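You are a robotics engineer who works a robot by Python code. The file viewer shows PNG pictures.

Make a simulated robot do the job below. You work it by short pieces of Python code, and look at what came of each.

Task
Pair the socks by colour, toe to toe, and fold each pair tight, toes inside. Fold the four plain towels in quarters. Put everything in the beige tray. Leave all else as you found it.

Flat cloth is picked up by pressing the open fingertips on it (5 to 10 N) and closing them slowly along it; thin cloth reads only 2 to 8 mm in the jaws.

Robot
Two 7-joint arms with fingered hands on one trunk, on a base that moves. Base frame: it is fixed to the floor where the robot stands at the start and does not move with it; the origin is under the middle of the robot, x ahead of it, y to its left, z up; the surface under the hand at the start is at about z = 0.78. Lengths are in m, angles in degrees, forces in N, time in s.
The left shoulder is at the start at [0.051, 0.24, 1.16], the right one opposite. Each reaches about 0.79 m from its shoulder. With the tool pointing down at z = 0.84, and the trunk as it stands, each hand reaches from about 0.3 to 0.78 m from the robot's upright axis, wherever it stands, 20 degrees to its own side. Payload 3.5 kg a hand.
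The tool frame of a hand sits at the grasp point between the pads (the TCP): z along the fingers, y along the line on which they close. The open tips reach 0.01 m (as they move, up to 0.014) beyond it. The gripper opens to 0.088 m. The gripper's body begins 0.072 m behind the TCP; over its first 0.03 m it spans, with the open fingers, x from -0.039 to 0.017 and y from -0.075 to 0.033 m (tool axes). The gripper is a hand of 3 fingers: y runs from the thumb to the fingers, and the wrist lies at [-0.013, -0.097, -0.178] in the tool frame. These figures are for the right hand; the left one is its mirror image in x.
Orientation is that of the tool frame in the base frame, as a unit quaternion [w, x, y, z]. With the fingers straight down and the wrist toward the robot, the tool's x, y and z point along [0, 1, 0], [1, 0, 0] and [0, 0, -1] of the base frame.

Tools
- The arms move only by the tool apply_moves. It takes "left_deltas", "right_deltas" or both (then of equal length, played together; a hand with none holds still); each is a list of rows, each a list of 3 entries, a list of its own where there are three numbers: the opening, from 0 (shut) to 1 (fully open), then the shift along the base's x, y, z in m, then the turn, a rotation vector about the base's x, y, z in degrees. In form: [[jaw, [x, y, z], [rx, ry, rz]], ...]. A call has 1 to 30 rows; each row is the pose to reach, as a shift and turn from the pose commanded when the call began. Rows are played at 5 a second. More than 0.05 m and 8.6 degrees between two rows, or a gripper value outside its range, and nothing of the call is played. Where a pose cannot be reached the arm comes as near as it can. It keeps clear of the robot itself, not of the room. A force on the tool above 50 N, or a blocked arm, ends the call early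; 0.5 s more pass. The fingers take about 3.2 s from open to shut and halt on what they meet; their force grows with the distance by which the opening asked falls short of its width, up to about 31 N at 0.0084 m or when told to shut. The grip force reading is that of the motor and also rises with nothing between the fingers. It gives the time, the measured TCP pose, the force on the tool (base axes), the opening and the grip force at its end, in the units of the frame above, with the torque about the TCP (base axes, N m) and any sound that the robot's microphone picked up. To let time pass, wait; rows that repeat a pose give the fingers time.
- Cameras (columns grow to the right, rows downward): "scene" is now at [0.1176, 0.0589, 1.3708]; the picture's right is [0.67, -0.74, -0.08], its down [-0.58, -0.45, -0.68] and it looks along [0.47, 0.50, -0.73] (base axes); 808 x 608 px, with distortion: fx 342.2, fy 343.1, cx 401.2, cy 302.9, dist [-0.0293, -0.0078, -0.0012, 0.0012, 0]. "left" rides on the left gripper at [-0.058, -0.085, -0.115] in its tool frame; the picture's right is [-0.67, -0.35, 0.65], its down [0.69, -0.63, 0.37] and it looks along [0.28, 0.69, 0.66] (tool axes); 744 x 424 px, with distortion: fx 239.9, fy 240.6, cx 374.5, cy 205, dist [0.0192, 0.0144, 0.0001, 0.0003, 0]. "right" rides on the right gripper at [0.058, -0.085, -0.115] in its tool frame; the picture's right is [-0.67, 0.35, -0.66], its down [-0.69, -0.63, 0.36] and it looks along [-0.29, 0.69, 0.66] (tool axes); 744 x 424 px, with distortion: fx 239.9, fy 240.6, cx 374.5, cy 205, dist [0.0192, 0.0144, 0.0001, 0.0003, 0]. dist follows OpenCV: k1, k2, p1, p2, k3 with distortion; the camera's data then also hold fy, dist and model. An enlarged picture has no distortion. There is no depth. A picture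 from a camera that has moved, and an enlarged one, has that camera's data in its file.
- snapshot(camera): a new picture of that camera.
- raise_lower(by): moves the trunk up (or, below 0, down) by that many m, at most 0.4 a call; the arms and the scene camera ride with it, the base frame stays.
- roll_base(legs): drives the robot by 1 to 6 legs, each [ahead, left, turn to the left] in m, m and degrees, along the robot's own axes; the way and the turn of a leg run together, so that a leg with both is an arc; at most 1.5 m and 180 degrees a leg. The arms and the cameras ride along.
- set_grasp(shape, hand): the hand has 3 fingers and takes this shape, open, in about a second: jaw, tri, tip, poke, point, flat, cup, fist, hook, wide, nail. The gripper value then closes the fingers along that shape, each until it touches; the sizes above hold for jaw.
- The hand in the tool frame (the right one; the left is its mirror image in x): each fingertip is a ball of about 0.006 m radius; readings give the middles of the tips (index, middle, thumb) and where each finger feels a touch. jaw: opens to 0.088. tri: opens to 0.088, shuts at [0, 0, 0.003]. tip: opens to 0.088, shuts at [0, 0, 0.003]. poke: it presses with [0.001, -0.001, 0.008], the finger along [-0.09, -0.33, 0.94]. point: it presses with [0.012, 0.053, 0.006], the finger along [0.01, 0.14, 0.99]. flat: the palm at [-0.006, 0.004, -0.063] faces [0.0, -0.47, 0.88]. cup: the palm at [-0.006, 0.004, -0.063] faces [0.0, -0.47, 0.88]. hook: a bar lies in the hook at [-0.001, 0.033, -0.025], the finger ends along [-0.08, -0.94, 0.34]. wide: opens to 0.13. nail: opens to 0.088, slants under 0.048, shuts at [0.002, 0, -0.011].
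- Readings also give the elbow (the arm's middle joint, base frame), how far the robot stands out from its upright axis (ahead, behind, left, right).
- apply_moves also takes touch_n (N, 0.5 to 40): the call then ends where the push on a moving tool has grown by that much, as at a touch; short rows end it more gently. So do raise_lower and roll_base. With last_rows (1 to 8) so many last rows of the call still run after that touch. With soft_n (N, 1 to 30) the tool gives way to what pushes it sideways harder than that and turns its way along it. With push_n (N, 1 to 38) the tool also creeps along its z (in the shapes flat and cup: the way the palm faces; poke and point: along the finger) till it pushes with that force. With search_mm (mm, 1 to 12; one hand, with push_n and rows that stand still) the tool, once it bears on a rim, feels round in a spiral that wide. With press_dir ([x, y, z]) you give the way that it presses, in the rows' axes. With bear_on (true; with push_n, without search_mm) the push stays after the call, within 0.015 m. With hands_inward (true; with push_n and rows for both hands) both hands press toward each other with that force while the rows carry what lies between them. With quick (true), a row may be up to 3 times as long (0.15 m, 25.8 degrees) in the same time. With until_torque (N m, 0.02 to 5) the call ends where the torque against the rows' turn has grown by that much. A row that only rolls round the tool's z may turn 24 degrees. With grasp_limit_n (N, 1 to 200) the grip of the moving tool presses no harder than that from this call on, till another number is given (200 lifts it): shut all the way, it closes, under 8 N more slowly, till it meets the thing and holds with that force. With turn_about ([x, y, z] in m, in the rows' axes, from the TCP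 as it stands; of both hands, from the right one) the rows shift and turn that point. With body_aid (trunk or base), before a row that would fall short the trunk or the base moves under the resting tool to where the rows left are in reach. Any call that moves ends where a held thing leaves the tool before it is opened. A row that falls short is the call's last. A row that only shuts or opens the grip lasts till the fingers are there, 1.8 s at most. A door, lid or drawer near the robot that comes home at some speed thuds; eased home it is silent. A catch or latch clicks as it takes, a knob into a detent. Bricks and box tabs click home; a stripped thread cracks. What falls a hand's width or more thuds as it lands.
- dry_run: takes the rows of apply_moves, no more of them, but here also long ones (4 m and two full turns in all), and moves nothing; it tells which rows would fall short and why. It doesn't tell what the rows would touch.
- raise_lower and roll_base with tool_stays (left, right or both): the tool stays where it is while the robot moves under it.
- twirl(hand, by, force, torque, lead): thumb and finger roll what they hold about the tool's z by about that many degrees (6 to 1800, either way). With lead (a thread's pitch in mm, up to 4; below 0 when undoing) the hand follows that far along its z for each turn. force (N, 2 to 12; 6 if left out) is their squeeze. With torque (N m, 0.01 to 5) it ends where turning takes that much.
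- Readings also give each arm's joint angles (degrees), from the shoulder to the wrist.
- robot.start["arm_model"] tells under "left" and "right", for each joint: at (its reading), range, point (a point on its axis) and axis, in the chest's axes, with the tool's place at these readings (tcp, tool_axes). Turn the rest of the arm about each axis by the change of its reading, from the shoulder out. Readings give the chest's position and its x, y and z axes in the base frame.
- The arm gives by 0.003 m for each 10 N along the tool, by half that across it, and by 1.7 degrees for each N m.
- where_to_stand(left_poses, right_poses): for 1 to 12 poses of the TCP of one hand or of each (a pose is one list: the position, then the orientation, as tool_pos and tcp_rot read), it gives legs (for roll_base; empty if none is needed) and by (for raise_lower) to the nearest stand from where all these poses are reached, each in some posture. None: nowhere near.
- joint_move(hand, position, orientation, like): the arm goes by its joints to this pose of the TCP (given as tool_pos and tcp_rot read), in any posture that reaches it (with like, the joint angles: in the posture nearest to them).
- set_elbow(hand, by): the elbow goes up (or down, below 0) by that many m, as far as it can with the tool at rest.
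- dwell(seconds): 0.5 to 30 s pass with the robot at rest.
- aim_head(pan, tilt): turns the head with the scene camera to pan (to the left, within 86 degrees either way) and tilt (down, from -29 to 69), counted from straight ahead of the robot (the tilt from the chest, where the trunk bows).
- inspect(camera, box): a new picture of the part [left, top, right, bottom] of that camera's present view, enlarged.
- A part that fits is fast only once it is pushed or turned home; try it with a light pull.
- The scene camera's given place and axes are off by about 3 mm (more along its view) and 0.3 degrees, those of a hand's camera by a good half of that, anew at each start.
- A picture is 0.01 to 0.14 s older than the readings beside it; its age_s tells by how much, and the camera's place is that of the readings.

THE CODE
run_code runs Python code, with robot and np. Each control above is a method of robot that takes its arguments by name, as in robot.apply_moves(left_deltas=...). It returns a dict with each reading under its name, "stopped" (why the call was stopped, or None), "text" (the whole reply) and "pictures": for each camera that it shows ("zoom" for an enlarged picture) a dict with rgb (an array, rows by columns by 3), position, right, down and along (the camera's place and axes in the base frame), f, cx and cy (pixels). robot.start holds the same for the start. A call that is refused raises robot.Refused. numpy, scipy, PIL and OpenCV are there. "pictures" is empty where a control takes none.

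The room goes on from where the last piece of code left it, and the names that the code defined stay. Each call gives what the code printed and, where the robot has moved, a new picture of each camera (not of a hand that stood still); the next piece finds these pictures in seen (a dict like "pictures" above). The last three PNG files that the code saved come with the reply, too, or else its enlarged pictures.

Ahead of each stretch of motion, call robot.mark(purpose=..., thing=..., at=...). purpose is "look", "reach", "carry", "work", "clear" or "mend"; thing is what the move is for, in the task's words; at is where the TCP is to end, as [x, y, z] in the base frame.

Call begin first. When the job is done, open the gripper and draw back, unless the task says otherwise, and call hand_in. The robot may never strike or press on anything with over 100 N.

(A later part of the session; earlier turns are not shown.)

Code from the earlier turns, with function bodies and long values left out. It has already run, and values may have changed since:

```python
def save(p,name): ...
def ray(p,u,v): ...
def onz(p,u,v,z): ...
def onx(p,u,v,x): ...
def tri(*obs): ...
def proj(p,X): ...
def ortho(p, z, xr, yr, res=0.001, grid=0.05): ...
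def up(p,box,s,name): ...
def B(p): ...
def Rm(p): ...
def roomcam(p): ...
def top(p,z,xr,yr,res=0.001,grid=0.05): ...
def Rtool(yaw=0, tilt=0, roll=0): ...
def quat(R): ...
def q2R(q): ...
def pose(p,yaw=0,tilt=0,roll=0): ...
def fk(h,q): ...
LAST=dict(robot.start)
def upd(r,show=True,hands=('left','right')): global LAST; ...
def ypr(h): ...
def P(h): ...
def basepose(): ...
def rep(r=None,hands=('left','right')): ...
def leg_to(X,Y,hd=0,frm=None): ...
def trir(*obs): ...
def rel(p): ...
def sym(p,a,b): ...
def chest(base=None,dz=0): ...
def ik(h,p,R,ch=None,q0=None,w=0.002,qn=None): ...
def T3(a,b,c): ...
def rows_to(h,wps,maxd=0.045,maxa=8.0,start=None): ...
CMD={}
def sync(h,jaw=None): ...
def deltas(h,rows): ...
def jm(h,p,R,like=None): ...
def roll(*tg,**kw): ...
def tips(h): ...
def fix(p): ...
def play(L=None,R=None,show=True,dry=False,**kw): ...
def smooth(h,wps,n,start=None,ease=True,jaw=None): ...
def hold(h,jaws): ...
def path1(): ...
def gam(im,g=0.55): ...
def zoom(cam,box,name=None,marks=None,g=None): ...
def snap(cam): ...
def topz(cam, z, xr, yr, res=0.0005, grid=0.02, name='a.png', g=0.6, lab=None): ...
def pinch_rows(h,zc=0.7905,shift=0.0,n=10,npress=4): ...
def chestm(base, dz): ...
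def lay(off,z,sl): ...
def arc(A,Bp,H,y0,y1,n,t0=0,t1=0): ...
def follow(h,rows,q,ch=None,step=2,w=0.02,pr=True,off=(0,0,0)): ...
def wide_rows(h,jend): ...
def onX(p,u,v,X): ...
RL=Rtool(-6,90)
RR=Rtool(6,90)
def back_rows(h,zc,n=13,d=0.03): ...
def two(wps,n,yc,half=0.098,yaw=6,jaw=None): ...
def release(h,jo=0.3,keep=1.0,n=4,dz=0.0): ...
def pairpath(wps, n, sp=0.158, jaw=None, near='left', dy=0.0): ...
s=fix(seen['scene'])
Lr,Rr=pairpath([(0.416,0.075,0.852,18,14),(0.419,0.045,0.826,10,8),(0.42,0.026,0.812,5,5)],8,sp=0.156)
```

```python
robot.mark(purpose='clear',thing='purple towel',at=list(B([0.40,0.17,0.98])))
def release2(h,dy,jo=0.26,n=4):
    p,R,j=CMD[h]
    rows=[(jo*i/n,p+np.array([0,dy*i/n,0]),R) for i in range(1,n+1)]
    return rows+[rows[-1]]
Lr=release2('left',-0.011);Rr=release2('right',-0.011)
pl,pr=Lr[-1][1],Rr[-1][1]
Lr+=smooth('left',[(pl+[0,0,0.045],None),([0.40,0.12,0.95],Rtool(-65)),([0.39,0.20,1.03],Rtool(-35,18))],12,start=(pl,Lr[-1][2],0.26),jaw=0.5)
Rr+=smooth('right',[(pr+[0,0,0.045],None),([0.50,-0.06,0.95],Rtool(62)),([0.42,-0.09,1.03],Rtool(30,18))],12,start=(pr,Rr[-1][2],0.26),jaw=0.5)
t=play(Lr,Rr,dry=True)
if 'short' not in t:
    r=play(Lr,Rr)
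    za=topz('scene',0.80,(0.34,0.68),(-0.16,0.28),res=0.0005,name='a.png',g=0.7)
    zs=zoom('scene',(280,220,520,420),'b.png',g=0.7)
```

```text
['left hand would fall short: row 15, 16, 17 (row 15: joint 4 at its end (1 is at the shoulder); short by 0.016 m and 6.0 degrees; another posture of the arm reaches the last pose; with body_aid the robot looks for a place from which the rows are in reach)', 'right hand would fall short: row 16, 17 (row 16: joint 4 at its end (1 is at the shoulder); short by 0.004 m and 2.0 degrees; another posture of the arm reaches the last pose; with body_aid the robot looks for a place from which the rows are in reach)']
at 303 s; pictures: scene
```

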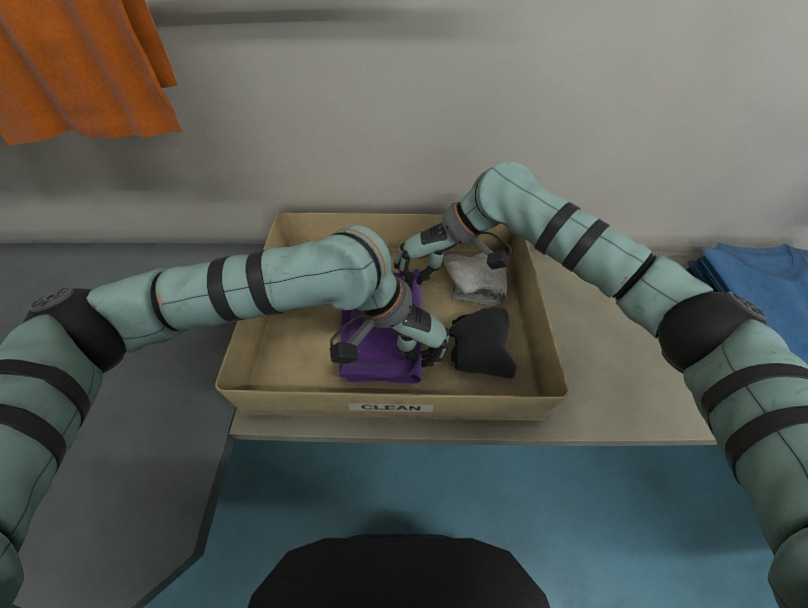

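```python
Lr=release2('left',-0.011);Rr=release2('right',-0.011)
pl,pr=Lr[-1][1],Rr[-1][1]
Lr+=smooth('left',[(pl+[0,0,0.045],None),([0.44,0.11,0.94],Rtool(-68)),([0.48,0.19,1.01],Rtool(-42,12))],12,start=(pl,Lr[-1][2],0.26),jaw=0.5)
Rr+=smooth('right',[(pr+[0,0,0.045],None),([0.53,-0.05,0.94],Rtool(65)),([0.50,-0.09,1.01],Rtool(38,12))],12,start=(pr,Rr[-1][2],0.26),jaw=0.5)
t=play(Lr,Rr,dry=True)
if 'short' not in t:
    r=play(Lr,Rr)
    za=topz('scene',0.80,(0.34,0.68),(-0.16,0.28),res=0.0005,name='a.png',g=0.7)
    zs=zoom('scene',(280,220,520,420),'b.png',g=0.7)
```

```text
['every row is in reach']
  left p [0.4806 0.1882 1.0099] ytr [-41.9  12.    0.1] F [-0.3 -0.1  0.3] open 0.0426 grip 0.0 q [76.0, 78.0, -40.9, 128.0, 97.8, -68.6, 49.3] elb [0.26 0.53 1.1 ]
  right p [ 0.5   -0.091  1.01 ] ytr [38.2 11.8 -0.1] F [-1.3  0.6  0. ] open 0.0429 grip 0.1 q [79.2, 79.1, -45.0, 126.9, 94.6, -68.9, 55.0] elb [ 0.27 -0.43  1.11]
  t 311.2 base [-0.003  0.045  0.9  ] chest [0.036 0.045 1.079] pitch 13.3 out [0.55, 0.26, 0.55, 0.55]
   left joints allow a turn about the tool's z of : [90.0, -80.0]
   right joints allow a turn about the tool's z of : [80.0, -100.0]
at 311 s; pictures: scene, right, left, a.png, b.png
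```

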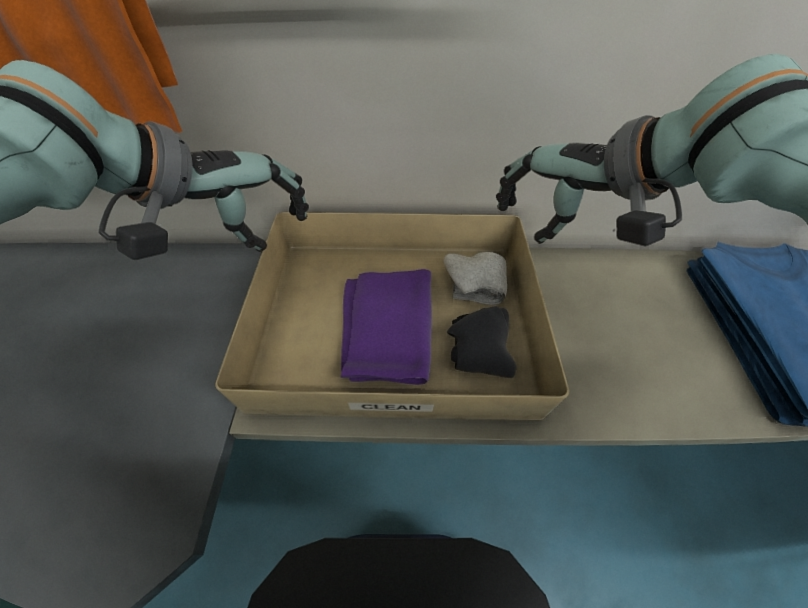

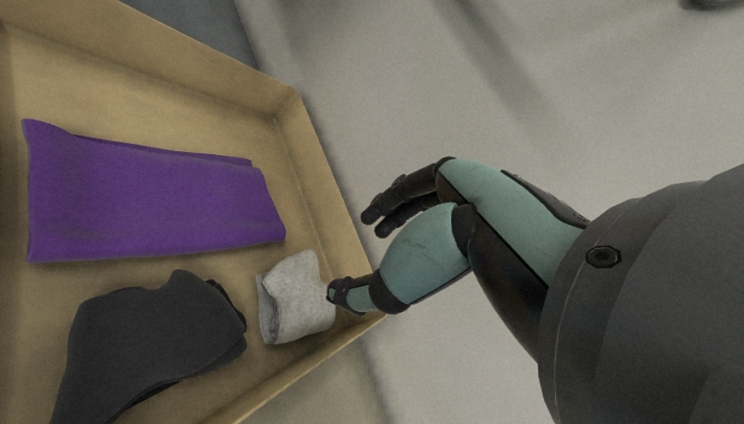

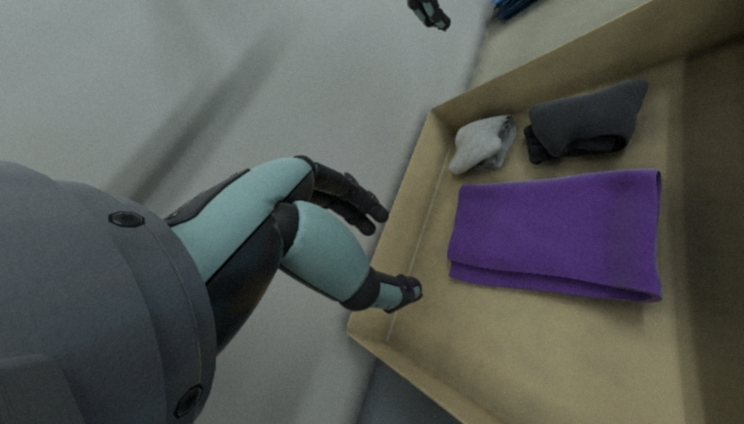

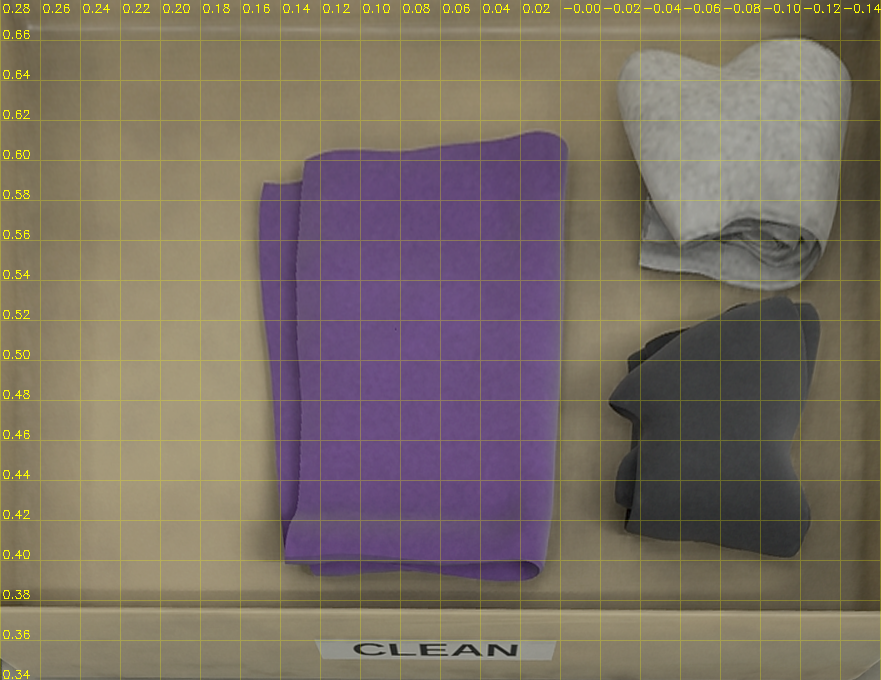

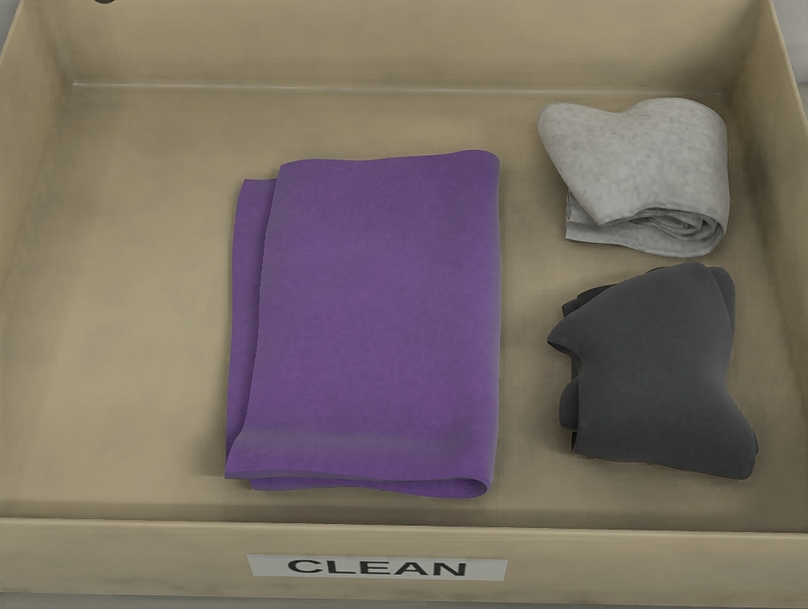

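```python
robot.mark(purpose='reach',thing='orange towel',at=list(B([0.59,0.515,1.281])))
upd(robot.aim_head(pan=0,tilt=15),False)
r=roll((-0.175,0.06,0),(-0.175,0.42,0))
S9=dict(seen)
zs=zoom('scene',(290,110,520,330),'a.png',g=0.9)
```

```text
left p [0.3066 0.5633 1.01  ] ytr [-42.5  12.1   0.2] F [ 0.9 -0.4  0. ] open 0.0426 grip 0.1 q [76.0, 78.1, -40.9, 128.1, 97.8, -68.6, 49.4] elb [0.09 0.91 1.1 ]
  right p [0.3238 0.2842 1.0101] ytr [37.8 11.8 -0.1] F [-0.8  0.6 -0.9] open 0.0429 grip 0.1 q [79.2, 79.0, -45.0, 126.8, 94.7, -68.9, 54.9] elb [ 0.09 -0.06  1.11]
  t 316.3 base [-0.179  0.427  0.3  ] chest [-0.139  0.425  1.079] pitch 13.3 out [0.55, 0.24, 0.55, 0.55]
at 316 s; pictures: scene, right, left, a.png
```

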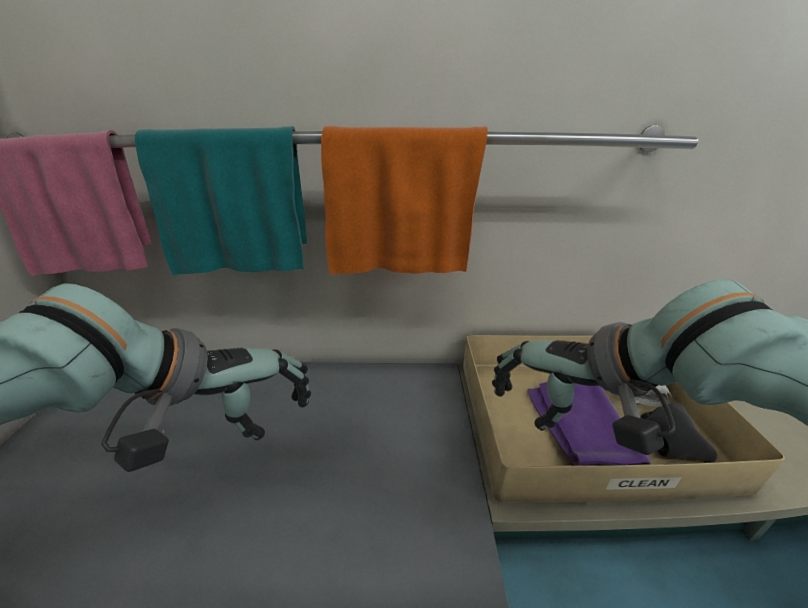

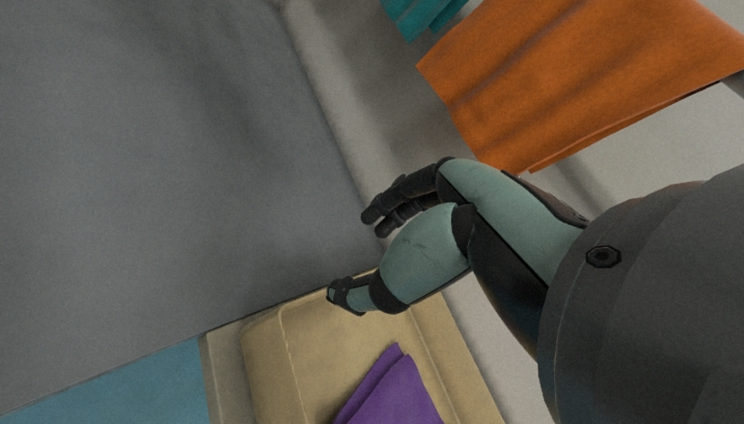

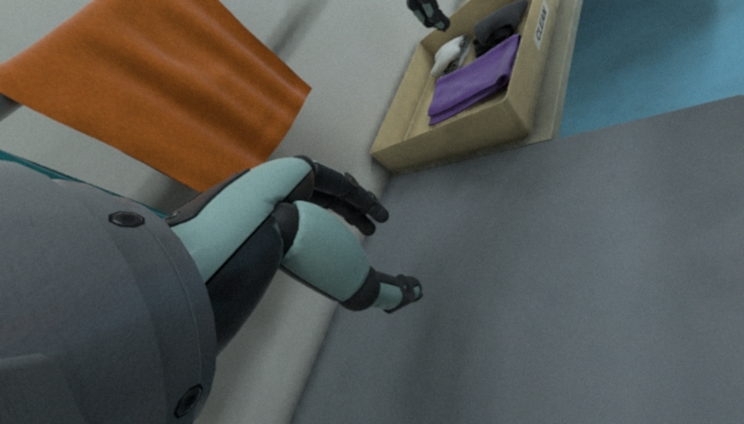

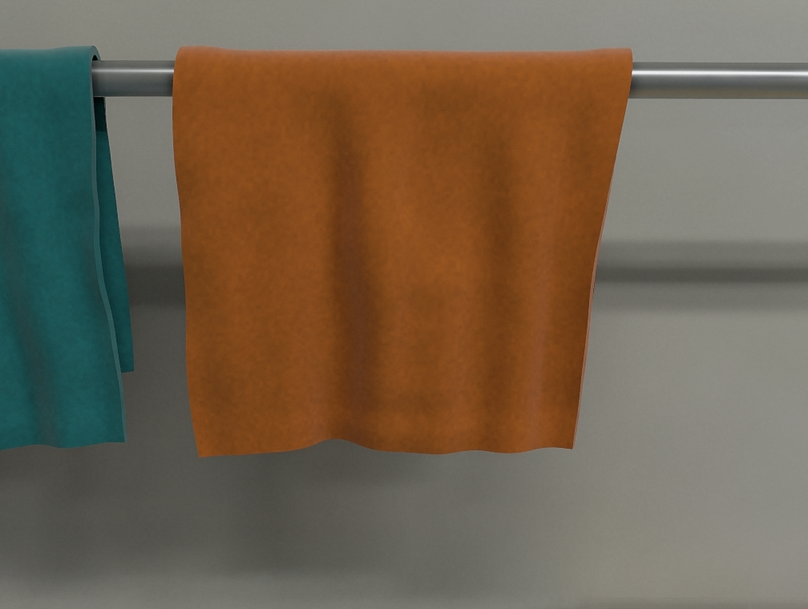

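```python
s9=fix(S9['scene'])
print('orange top',onX(zs,173,80,0.58),onX(zs,632,80,0.58),'hem',onX(zs,198,457,0.578),onX(zs,573,448,0.578))
print('rail z',onX(zs,700,62,0.593),onX(zs,700,97,0.593),onX(zs,130,60,0.593),onX(zs,130,96,0.593))
print('teal top',onX(zs,91,80,0.58),onX(s9,135,140,0.58),'pink',onX(s9,108,140,0.58))
def railposes(yc,half=0.096,x=0.590,z=1.281):
    return np.array([x,yc+half,z]),np.array([x,yc-half,z])
yc=0.424
PL,PR=railposes(yc)
Lr=smooth('left',[([0.42,yc+0.115,1.16],Rtool(-22,55)),(PL-RL[:,2]*0.05,RL)],14,jaw=0.48)
Rr=smooth('right',[([0.42,yc-0.115,1.16],Rtool(20,55)),(PR-RR[:,2]*0.05,RR)],14,jaw=0.48)
def liftrows(yc,half):
    return [[(0,np.array([x,yc+sg*half,z]),Rtool(-6*sg,t)) for x,z,t in((0.56,1.28,90),(0.515,1.345,80),(0.485,1.40,68),(0.46,1.43,58),(0.42,1.33,42),(0.42,1.15,28),(0.49,1.0,20),(0.36,0.885,20),(0.28,0.806,10))] for sg in(1,-1)]
a,b=liftrows(yc,0.098)
t=play(Lr+[(0.48,PL,RL)]+a,Rr+[(0.48,PR,RR)]+b,dry=True)
```

```text
orange top [0.58   0.5437 1.2819] [0.58   0.302  1.2829] hem [0.578  0.5507 1.0666] [0.578  0.3136 1.0739]
rail z [0.593  0.2638 1.2911] [0.593  0.2611 1.2741] [0.593  0.5684 1.2908] [0.593  0.5707 1.2734]
teal top [0.58   0.5869 1.2817] [0.58   0.3744 1.0633] pink [0.58   0.4091 1.0643]
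['every row is in reach']
at 316 s; pictures: scene
```

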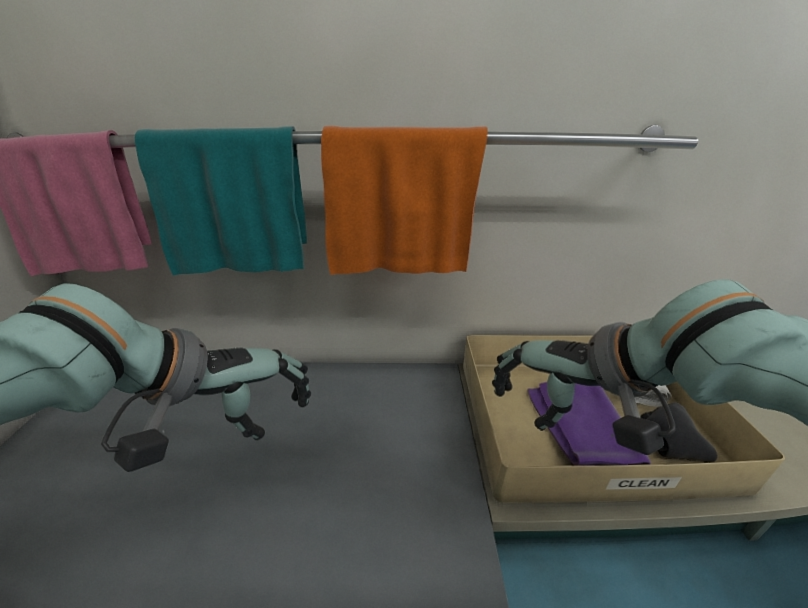

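```python
yc=0.423
def to_rail(yc,half=0.096,n=14):
    PL,PR=railposes(yc,half)
    pl,pr=CMD['left'][0],CMD['right'][0]
    Lr=smooth('left',[((pl+PL)/2+[-0.03,0,0.015],Rtool(-22,55)),(PL-RL[:,2]*0.05,RL)],n,jaw=0.48,ease=True)
    Rr=smooth('right',[((pr+PR)/2+[-0.03,0,0.015],Rtool(20,55)),(PR-RR[:,2]*0.05,RR)],n,jaw=0.48,ease=True)
    Lr+=smooth('left',[(PL,RL)],5,start=(Lr[-1][1],RL,0.48));Rr+=smooth('right',[(PR,RR)],5,start=(Rr[-1][1],RR,0.48))
    return Lr,Rr
Lr,Rr=to_rail(yc)
t=play(Lr,Rr,dry=True)
if 'short' not in t:
    r=play(Lr,Rr)
    if not r['stopped']:
        r=play(hold('left',[0,0]),hold('right',[0,0]),grasp_limit_n=9)
        print(LAST['left_fingertips'],LAST['right_fingertips'])
        zr=zoom('right',(280,170,460,340),'a.png',g=0.8)
        zl=zoom('left',(300,170,480,340),'b.png',g=0.8)
```

```text
['every row is in reach']
  left p [0.5903 0.5188 1.2807] ytr [-6.9 89.7  0.7] F [2.3 0.2 1.6] open 0.0429 grip 0.1 q [88.0, 29.9, -29.1, 70.5, -36.7, -36.8, 95.2] elb [0.21 0.71 1.05]
  right p [0.5899 0.326  1.2811] ytr [ 5.8 90.   0. ] F [-0.   1.2 -0.7] open 0.0426 grip 0.1 q [88.9, 34.5, -34.4, 72.2, -34.2, -40.6, 100.2] elb [0.22 0.13 1.06]
  t 321.1 base [-0.179  0.427  0.3  ] chest [-0.137  0.424  1.079] pitch 13.4 out [0.79, 0.24, 0.36, 0.38]
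   left joints allow a turn about the tool's z of : [310.0, -100.0]
   right joints allow a turn about the tool's z of : [110.0, -310.0]
  left p [0.5887 0.5184 1.2822] ytr [-6.9 89.8  0.7] F [1.7 0.3 4. ] open 0.0148 grip 9.3 q [88.1, 29.8, -29.2, 70.4, -36.9, -36.7, 95.3] elb [0.21 0.71 1.05]
  right p [0.5886 0.3262 1.282 ] ytr [ 5.8 90.   0. ] F [-0.2  0.7  1.5] open 0.0142 grip 9.1 q [88.9, 34.4, -34.5, 72.1, -34.2, -40.5, 100.2] elb [0.22 0.13 1.06]
  t 323.5 base [-0.18   0.428  0.3  ] chest [-0.139  0.424  1.079] pitch 13.3 out [0.78, 0.24, 0.36, 0.38]
   left_mean force : [2.22, 0.64, 2.58]
   right_mean force : [-0.12, 0.72, 0.5]
   left joints allow a turn about the tool's z of : [310.0, -100.0]
   right joints allow a turn about the tool's z of : [110.0, -310.0]
[[-0.0053, 0.0141, 0.0044], [0.0088, 0.0145, 0.004], [-0.0004, -0.0199, 0.0029]] [[0.005, 0.0141, 0.005], [-0.0088, 0.0139, 0.0045], [0.0005, -0.0194, 0.0029]]
at 324 s; pictures: scene, right, left, a.png, b.png
```

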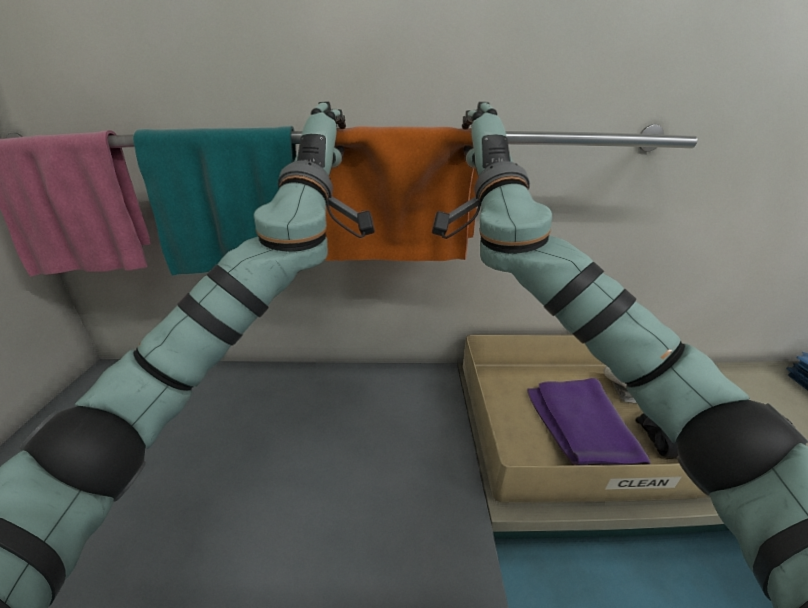

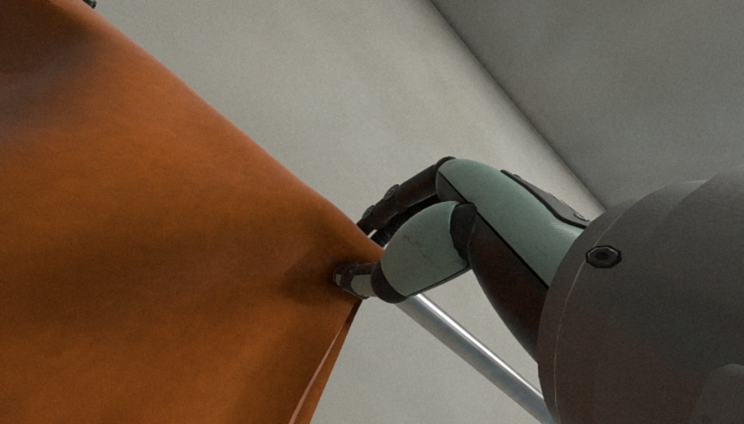

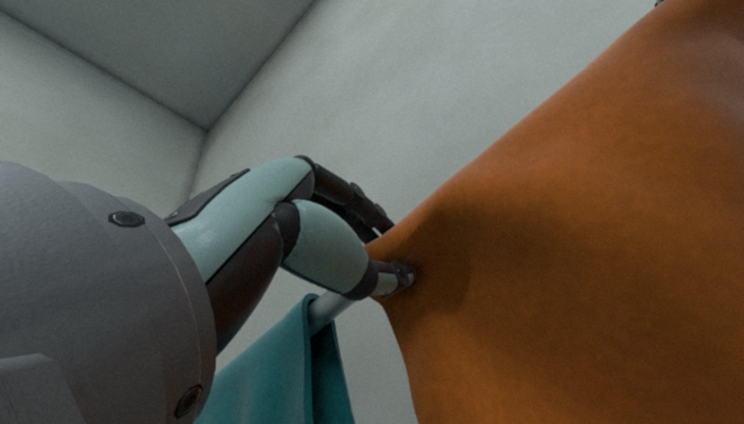

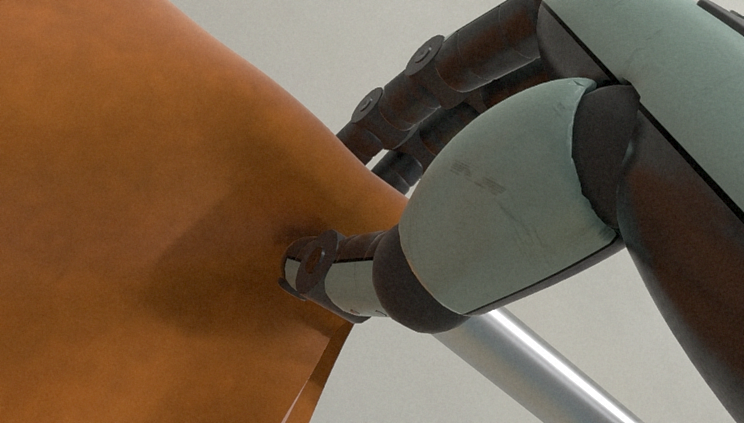

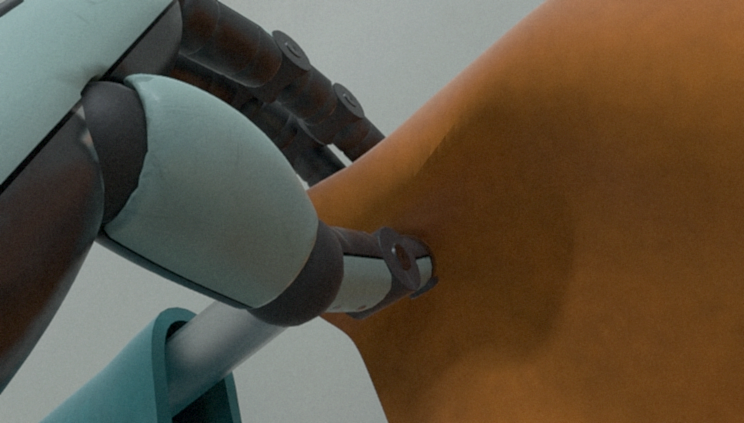

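```python
robot.mark(purpose='work',thing='orange towel: draw off the rail',at=list(B([0.46,yc+0.098,1.44])))
r=play(back_rows('left',1.2795),back_rows('right',1.2795),grasp_limit_n=12)
print(LAST['left_fingertips'],LAST['right_fingertips'])
zs=zoom('scene',(270,90,540,300),'a.png',g=0.9)
```

```text
left p [0.5596 0.5187 1.2803] ytr [-6.9 89.7  0.7] F [3.  0.4 2.8] open 0.0064 grip 12.0 q [84.9, 32.4, -29.2, 80.9, -28.4, -42.9, 89.9] elb [0.21 0.72 1.03]
  right p [0.5601 0.3259 1.2797] ytr [ 5.8 90.   0. ] F [ 0.7  0.1 -0.3] open 0.0052 grip 11.6 q [85.5, 36.6, -33.1, 82.2, -27.2, -45.8, 94.6] elb [0.21 0.11 1.04]
  t 326.9 base [-0.179  0.427  0.3  ] chest [-0.137  0.424  1.078] pitch 13.4 out [0.75, 0.24, 0.37, 0.39]
   left joints allow a turn about the tool's z of : [310.0, -90.0]
   right joints allow a turn about the tool's z of : [100.0, -300.0]
[[-0.0054, 0.0068, 0.003], [0.0084, 0.0062, 0.002], [0.0007, -0.0091, 0.0018]] [[0.0036, 0.0059, 0.003], [-0.0085, 0.0061, 0.0016], [-0.0001, -0.0088, 0.002]]
at 328 s; pictures: scene, right, left, a.png
```

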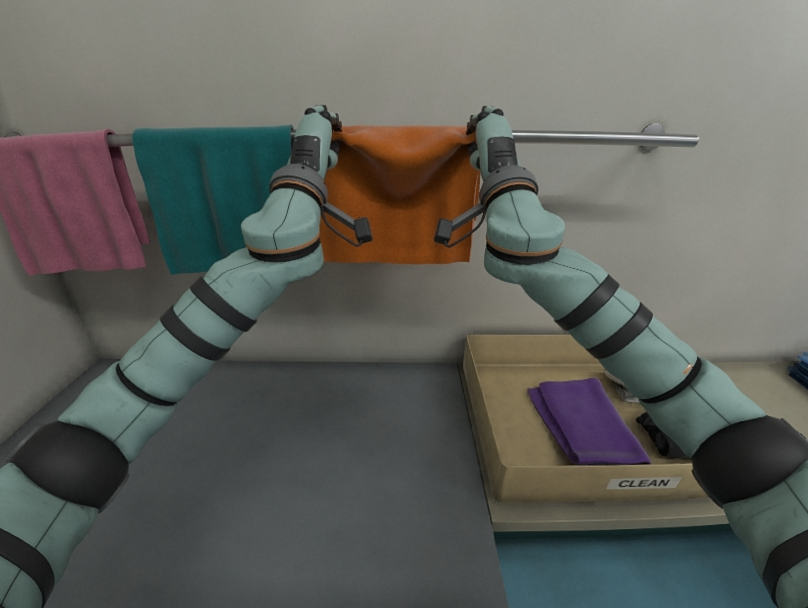

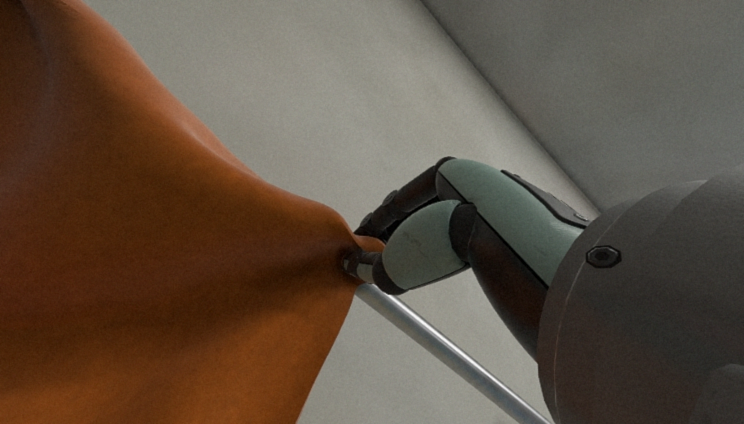

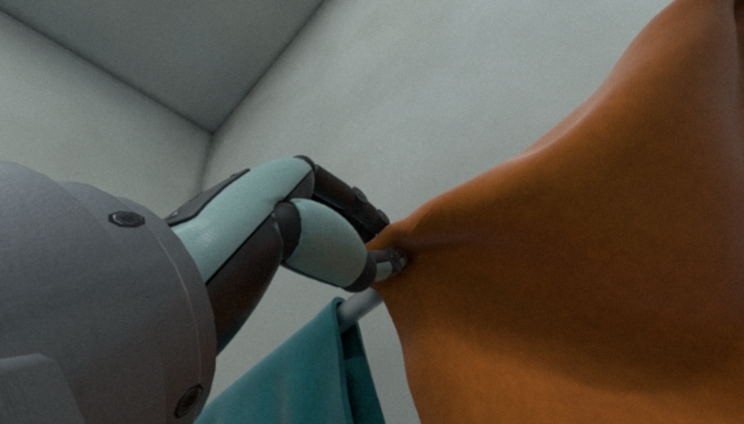

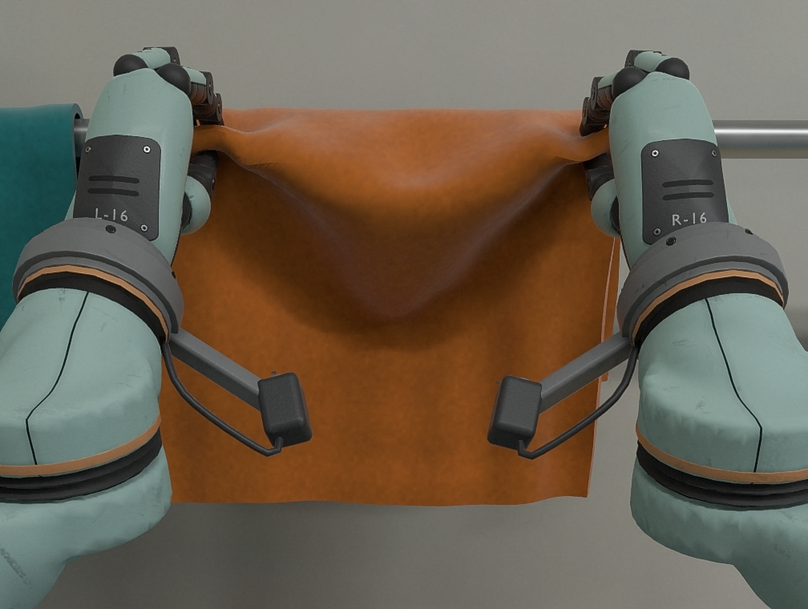

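```python
YL=0.465;HALF=0.1015
Lr,Rr=two([(0.52,1.345,79,yc),(0.49,1.405,66,yc),(0.465,1.44,56,yc)],12,yc,half=HALF)
r=play(Lr,Rr,grasp_limit_n=22)
if not r['stopped']:
    robot.mark(purpose='carry',thing='orange towel',at=list(B([0.29,YL+HALF,0.805])))
    Lr,Rr=two([(0.44,1.37,48,yc+0.005),(0.45,1.19,32,YL-0.01),(0.49,1.05,23,YL),(0.505,1.005,20,YL)],15,YL,half=HALF)
    t=play(Lr,Rr,dry=True)
    if 'short' not in t:
        upd(robot.aim_head(pan=0,tilt=42),False)
        r=play(Lr,Rr)
```

```text
left p [0.465  0.524  1.4407] ytr [-6.1 56.  -0.1] F [3.1 0.8 0.8] open 0.0003 grip 21.8 q [119.7, 37.6, -24.8, 71.0, 52.3, -89.3, 58.3] elb [0.19 0.7  1.22]
  right p [0.4651 0.3202 1.4398] ytr [ 6.2 56.1 -0.2] F [ 0.2 -0.3 -0.2] open 0.0 grip 21.8 q [120.4, 42.0, -29.9, 72.7, 55.5, -88.3, 61.0] elb [0.19 0.13 1.23]
  t 330.6 base [-0.179  0.427  0.3  ] chest [-0.138  0.424  1.079] pitch 13.3 out [0.66, 0.24, 0.35, 0.37]
   left joints allow a turn about the tool's z of : [70.0, -70.0]
   right joints allow a turn about the tool's z of : [70.0, -70.0]
['every row is in reach']
  left p [0.5049 0.5655 1.0056] ytr [-6.  19.9  0.1] F [0.3 0.7 1.4] open 0.0 grip 22.2 q [74.4, 40.3, -29.3, 93.7, 59.4, -94.7, 68.3] elb [0.18 0.78 1.  ]
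  right p [0.5049 0.3622 1.0048] ytr [ 5.8 19.8 -0. ] F [-1.   0.2 -1.4] open 0.0 grip 22.1 q [83.8, 36.7, -42.6, 89.7, 58.8, -95.0, 80.8] elb [0.21 0.11 1.03]
  t 337.4 base [-0.179  0.427  0.3  ] chest [-0.138  0.424  1.08 ] pitch 13.3 out [0.72, 0.24, 0.43, 0.39]
   left joints allow a turn about the tool's z of : [110.0, -110.0]
   right joints allow a turn about the tool's z of : [100.0, -110.0]
at 338 s; pictures: scene, right, left
```

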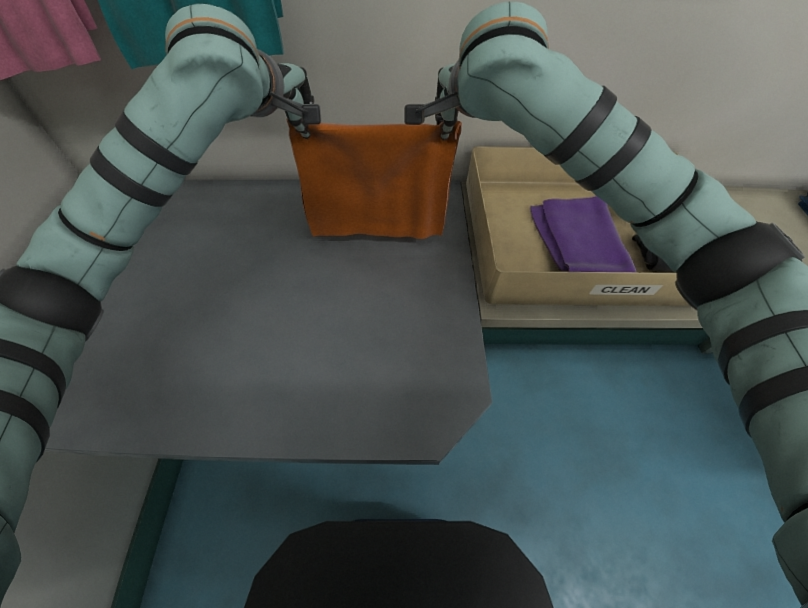

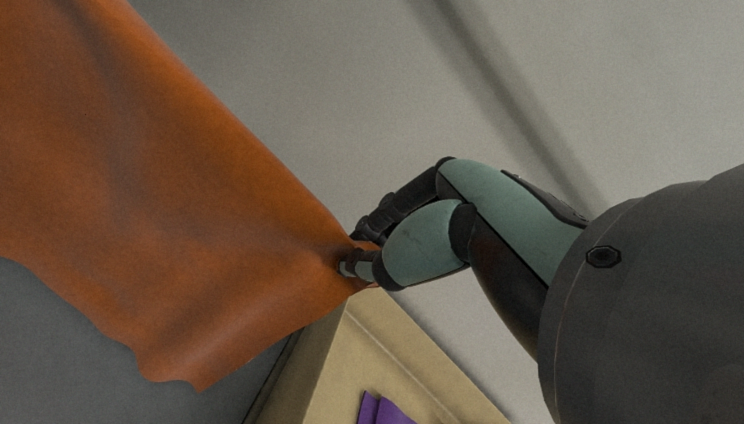

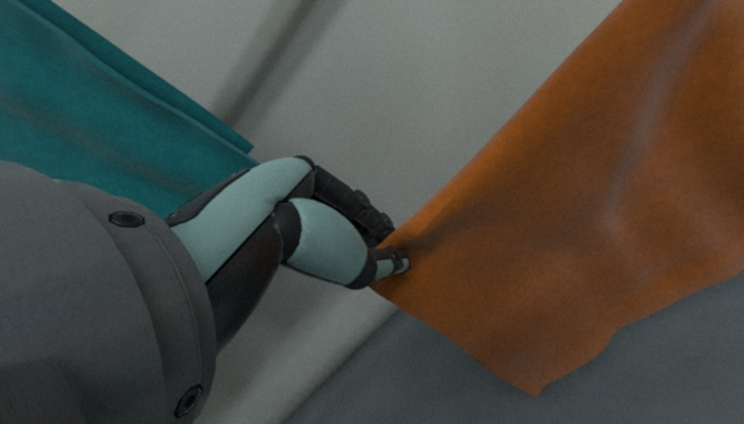

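```python
def lay_rows(x0,yl,half):
    return two([(x0-0.033,0.975,20),(x0-0.083,0.94,20),(x0-0.138,0.885,19),(x0-0.183,0.838,14),(x0-0.22,0.805,10)],16,yl,half=half)
Lr,Rr=lay_rows(0.503,YL,HALF)
t=play(Lr,Rr,dry=True)
if 'short' not in t:
    r=play(Lr,Rr)
    za=topz('scene',0.789,(0.22,0.52),(0.30,0.63),res=0.0004,name='a.png',g=0.8)
```

```text
['every row is in reach']
  left p [0.2821 0.5654 0.8059] ytr [-5.9  9.7 -0.2] F [2.2 0.4 2. ] open 0.0 grip 22.1 q [37.1, 44.2, -38.3, 134.7, 47.2, -108.2, 92.3] elb [0.05 0.84 0.87]
  right p [0.283  0.3625 0.8053] ytr [ 5.9  9.8 -0. ] F [-0.6  0.4  0. ] open 0.0 grip 22.4 q [53.3, 37.9, -55.9, 129.1, 50.8, -118.9, 112.6] elb [0.12 0.06 0.9 ]
  t 341.9 base [-0.179  0.427  0.3  ] chest [-0.139  0.424  1.08 ] pitch 13.2 out [0.5, 0.24, 0.49, 0.43]
   left joints allow a turn about the tool's z of : [310.0, -70.0]
   right joints allow a turn about the tool's z of : [60.0, -320.0]
at 342 s; pictures: scene, right, left, a.png
```

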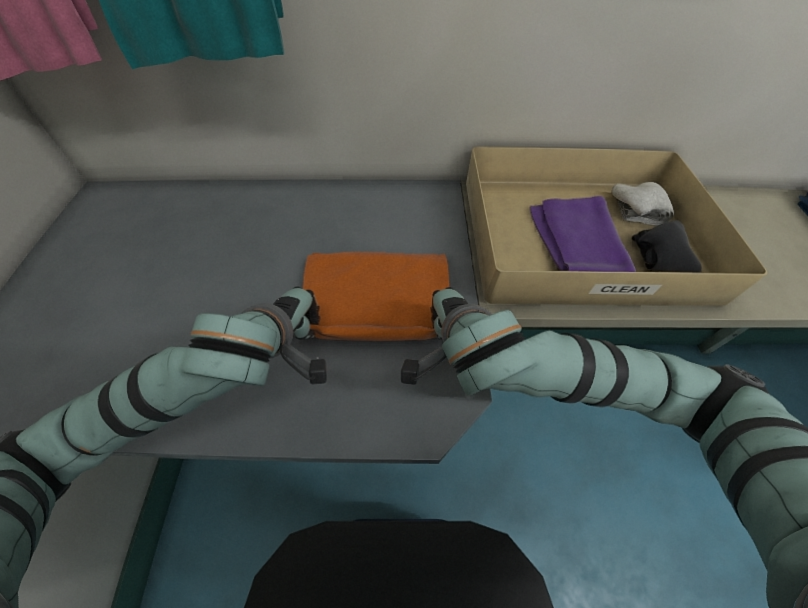

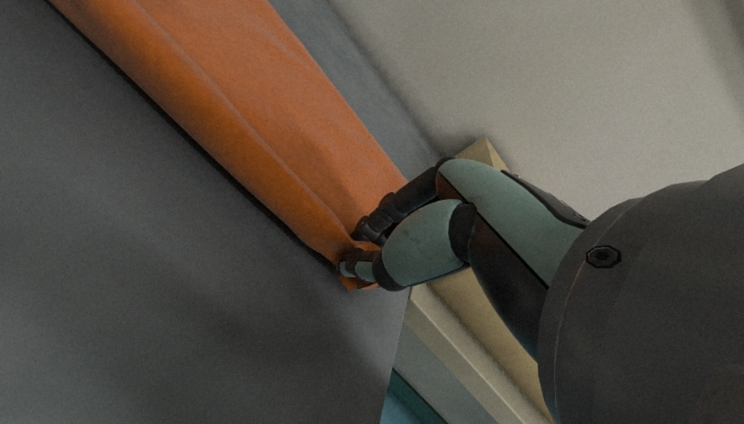

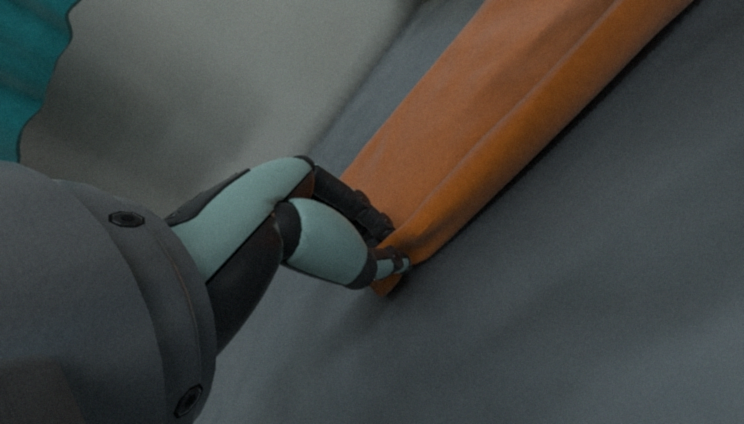

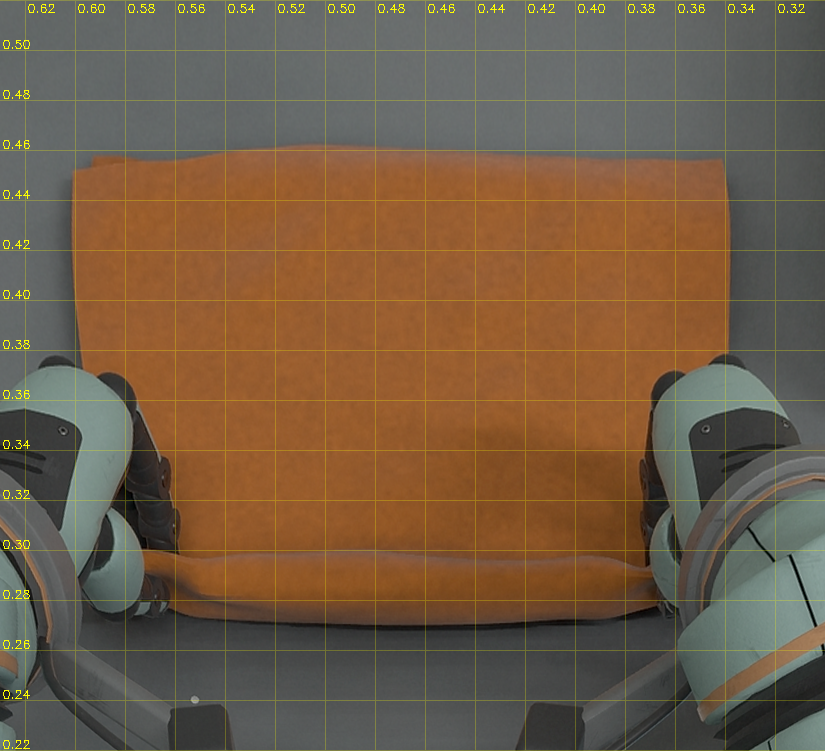

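```python
def release_and_turn(xf,yl):
    Lr=release('left',dz=0.002);Rr=release('right',dz=0.002)
    pl,pr=Lr[-1][1],Rr[-1][1]
    Lr+=smooth('left',[(pl+[-0.004,0,0.035],None),([xf+0.125,yl+0.05,0.865],Rtool(-60,3))],9,start=(pl,Lr[-1][2],0.3),jaw=0.45)
    Rr+=smooth('right',[(pr+[-0.004,0,0.035],None),([xf+0.005,yl-0.05,0.865],Rtool(60,3))],9,start=(pr,Rr[-1][2],0.3),jaw=0.45)
    return Lr,Rr
robot.mark(purpose='reach',thing='middle of the halved orange towel',at=list(B([0.435,YL,0.80])))
Lr,Rr=release_and_turn(0.283,YL)
t=play(Lr,Rr,dry=True)
if 'short' not in t:
    r=play(Lr,Rr)
    za=topz('scene',0.789,(0.22,0.52),(0.30,0.63),res=0.0004,name='a.png',g=0.8)
    zb=topz('left',0.789,(0.22,0.52),(0.30,0.63),res=0.0004,name='b.png',g=0.8)
```

```text
['every row is in reach']
  left p [0.4084 0.5144 0.8646] ytr [-59.9   2.9  -0.1] F [ 0.1 -0.5  0.9] open 0.0389 grip 0.1 q [64.0, 40.3, -33.0, 91.2, 95.4, -85.1, 11.4] elb [0.16 0.79 0.95]
  right p [0.288  0.4139 0.8639] ytr [60.1  3.1  0.1] F [-1.1 -1.4 -0.5] open 0.0394 grip 0.0 q [64.3, 42.5, -45.7, 118.5, 83.0, -84.1, 42.4] elb [0.16 0.05 0.95]
  t 345.8 base [-0.179  0.427  0.3  ] chest [-0.138  0.424  1.079] pitch 13.3 out [0.63, 0.24, 0.44, 0.44]
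   left joints allow a turn about the tool's z of : [90.0, -100.0]
   right joints allow a turn about the tool's z of : [80.0, -120.0]
at 346 s; pictures: scene, right, left, a.png, b.png
```

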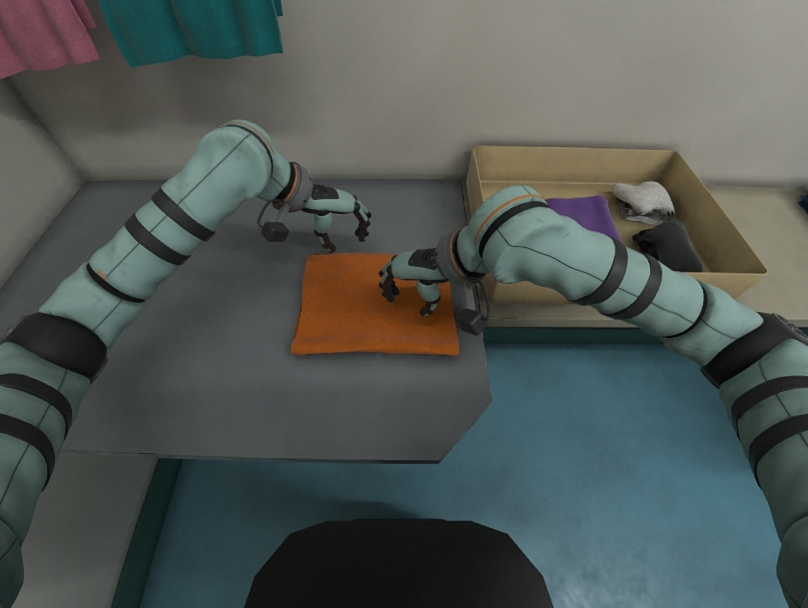

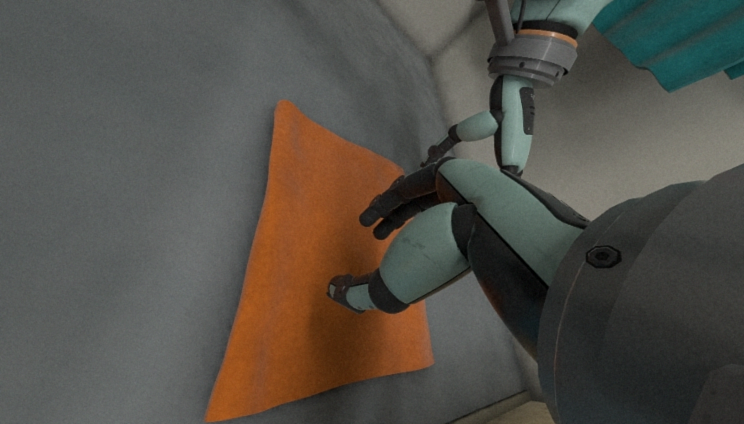

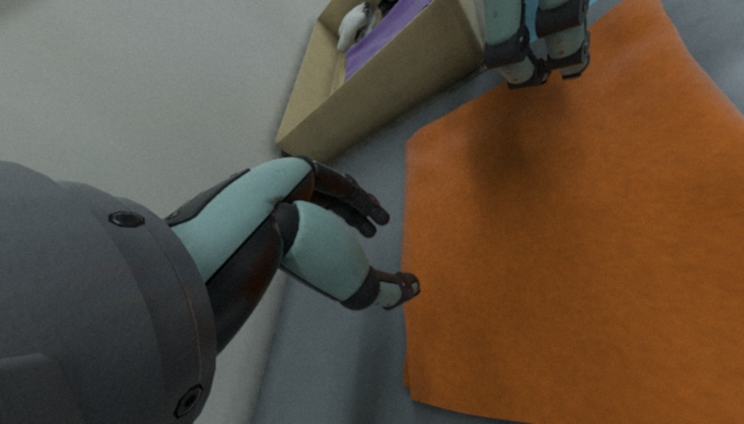

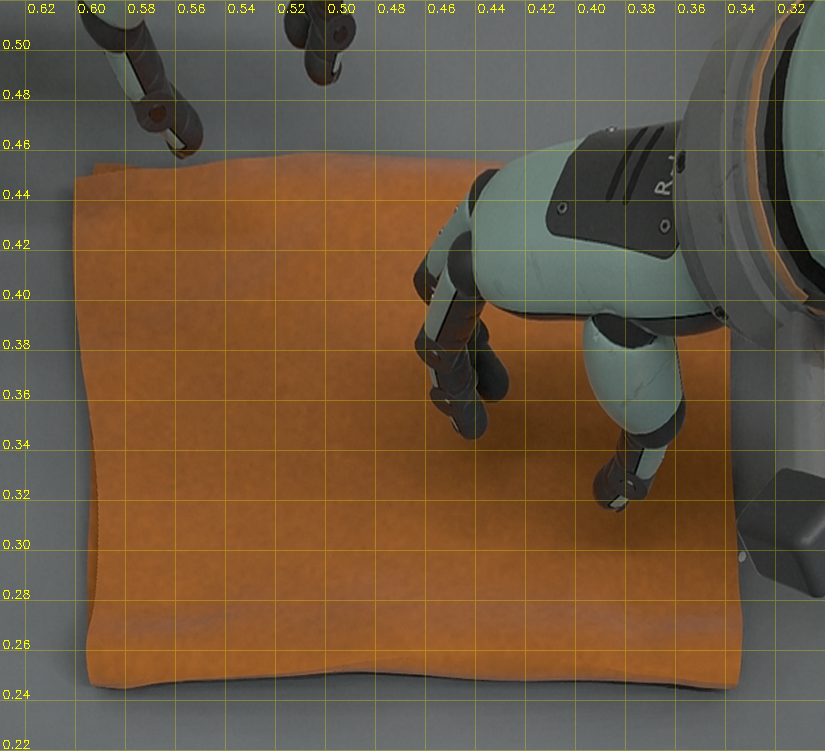

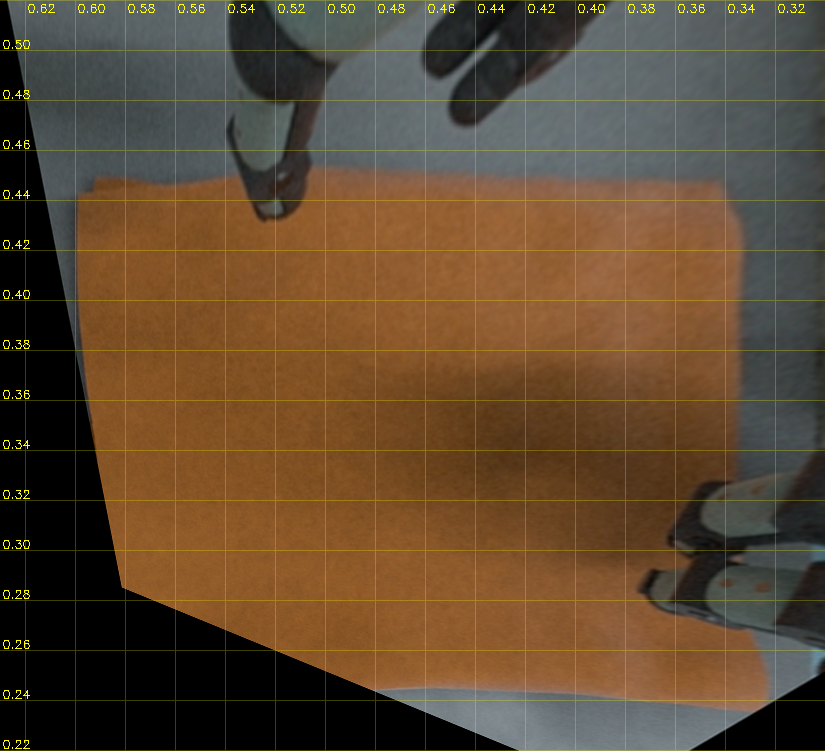

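```python
def mid_pinch(Gn,Gf):
    GL=np.array([Gf[0],Gf[1],0.798]);GR=np.array([Gn[0],Gn[1],0.798])
    Lr=smooth('left',[(GL+[-0.003,0.008,0.028],Rtool(-86)),(GL,Rtool(-90))],6,jaw=0.45)
    Rr=smooth('right',[(GR+[0,-0.008,0.028],Rtool(86)),(GR,Rtool(90))],6,jaw=0.45)
    t=play(Lr,Rr,dry=True)
    if 'short' in t: return None
    r=play(Lr,Rr,show=False)
    return play(pinch_rows('left',zc=0.7925,n=10,npress=3),pinch_rows('right',zc=0.7925,n=10,npress=3),push_n=8,grasp_limit_n=25)
r=mid_pinch((0.272,0.467),(0.427,0.470))
zs=zoom('scene',(270,190,490,380),'a.png',g=0.8)
```

```text
['every row is in reach']
  left p [0.4263 0.4683 0.7951] ytr [-90.    0.1   0.1] F [-3.5  0.9  9. ] open 0.0061 grip 25.3 q [71.4, 24.2, -35.3, 58.9, 108.3, -93.0, -29.9] elb [0.19 0.7  0.95]
  right p [0.2711 0.4657 0.7938] ytr [90.   0.1 -0.1] F [-2.1 -0.8  8. ] open 0.0078 grip 25.1 q [64.4, 30.7, -51.8, 100.7, 94.6, -80.0, 2.8] elb [0.17 0.11 0.92]
  t 351.2 base [-0.18   0.427  0.3  ] chest [-0.141  0.424  1.079] pitch 13.2 out [0.68, 0.24, 0.36, 0.38]
   left_mean force : [-1.16, 0.31, 7.8]
   right_mean force : [0.07, 0.45, 8.31]
   left joints allow a turn about the tool's z of : [30.0, -100.0]
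   right joints allow a turn about the tool's z of : [110.0, -110.0]
at 352 s; pictures: scene, right, left, a.png
```

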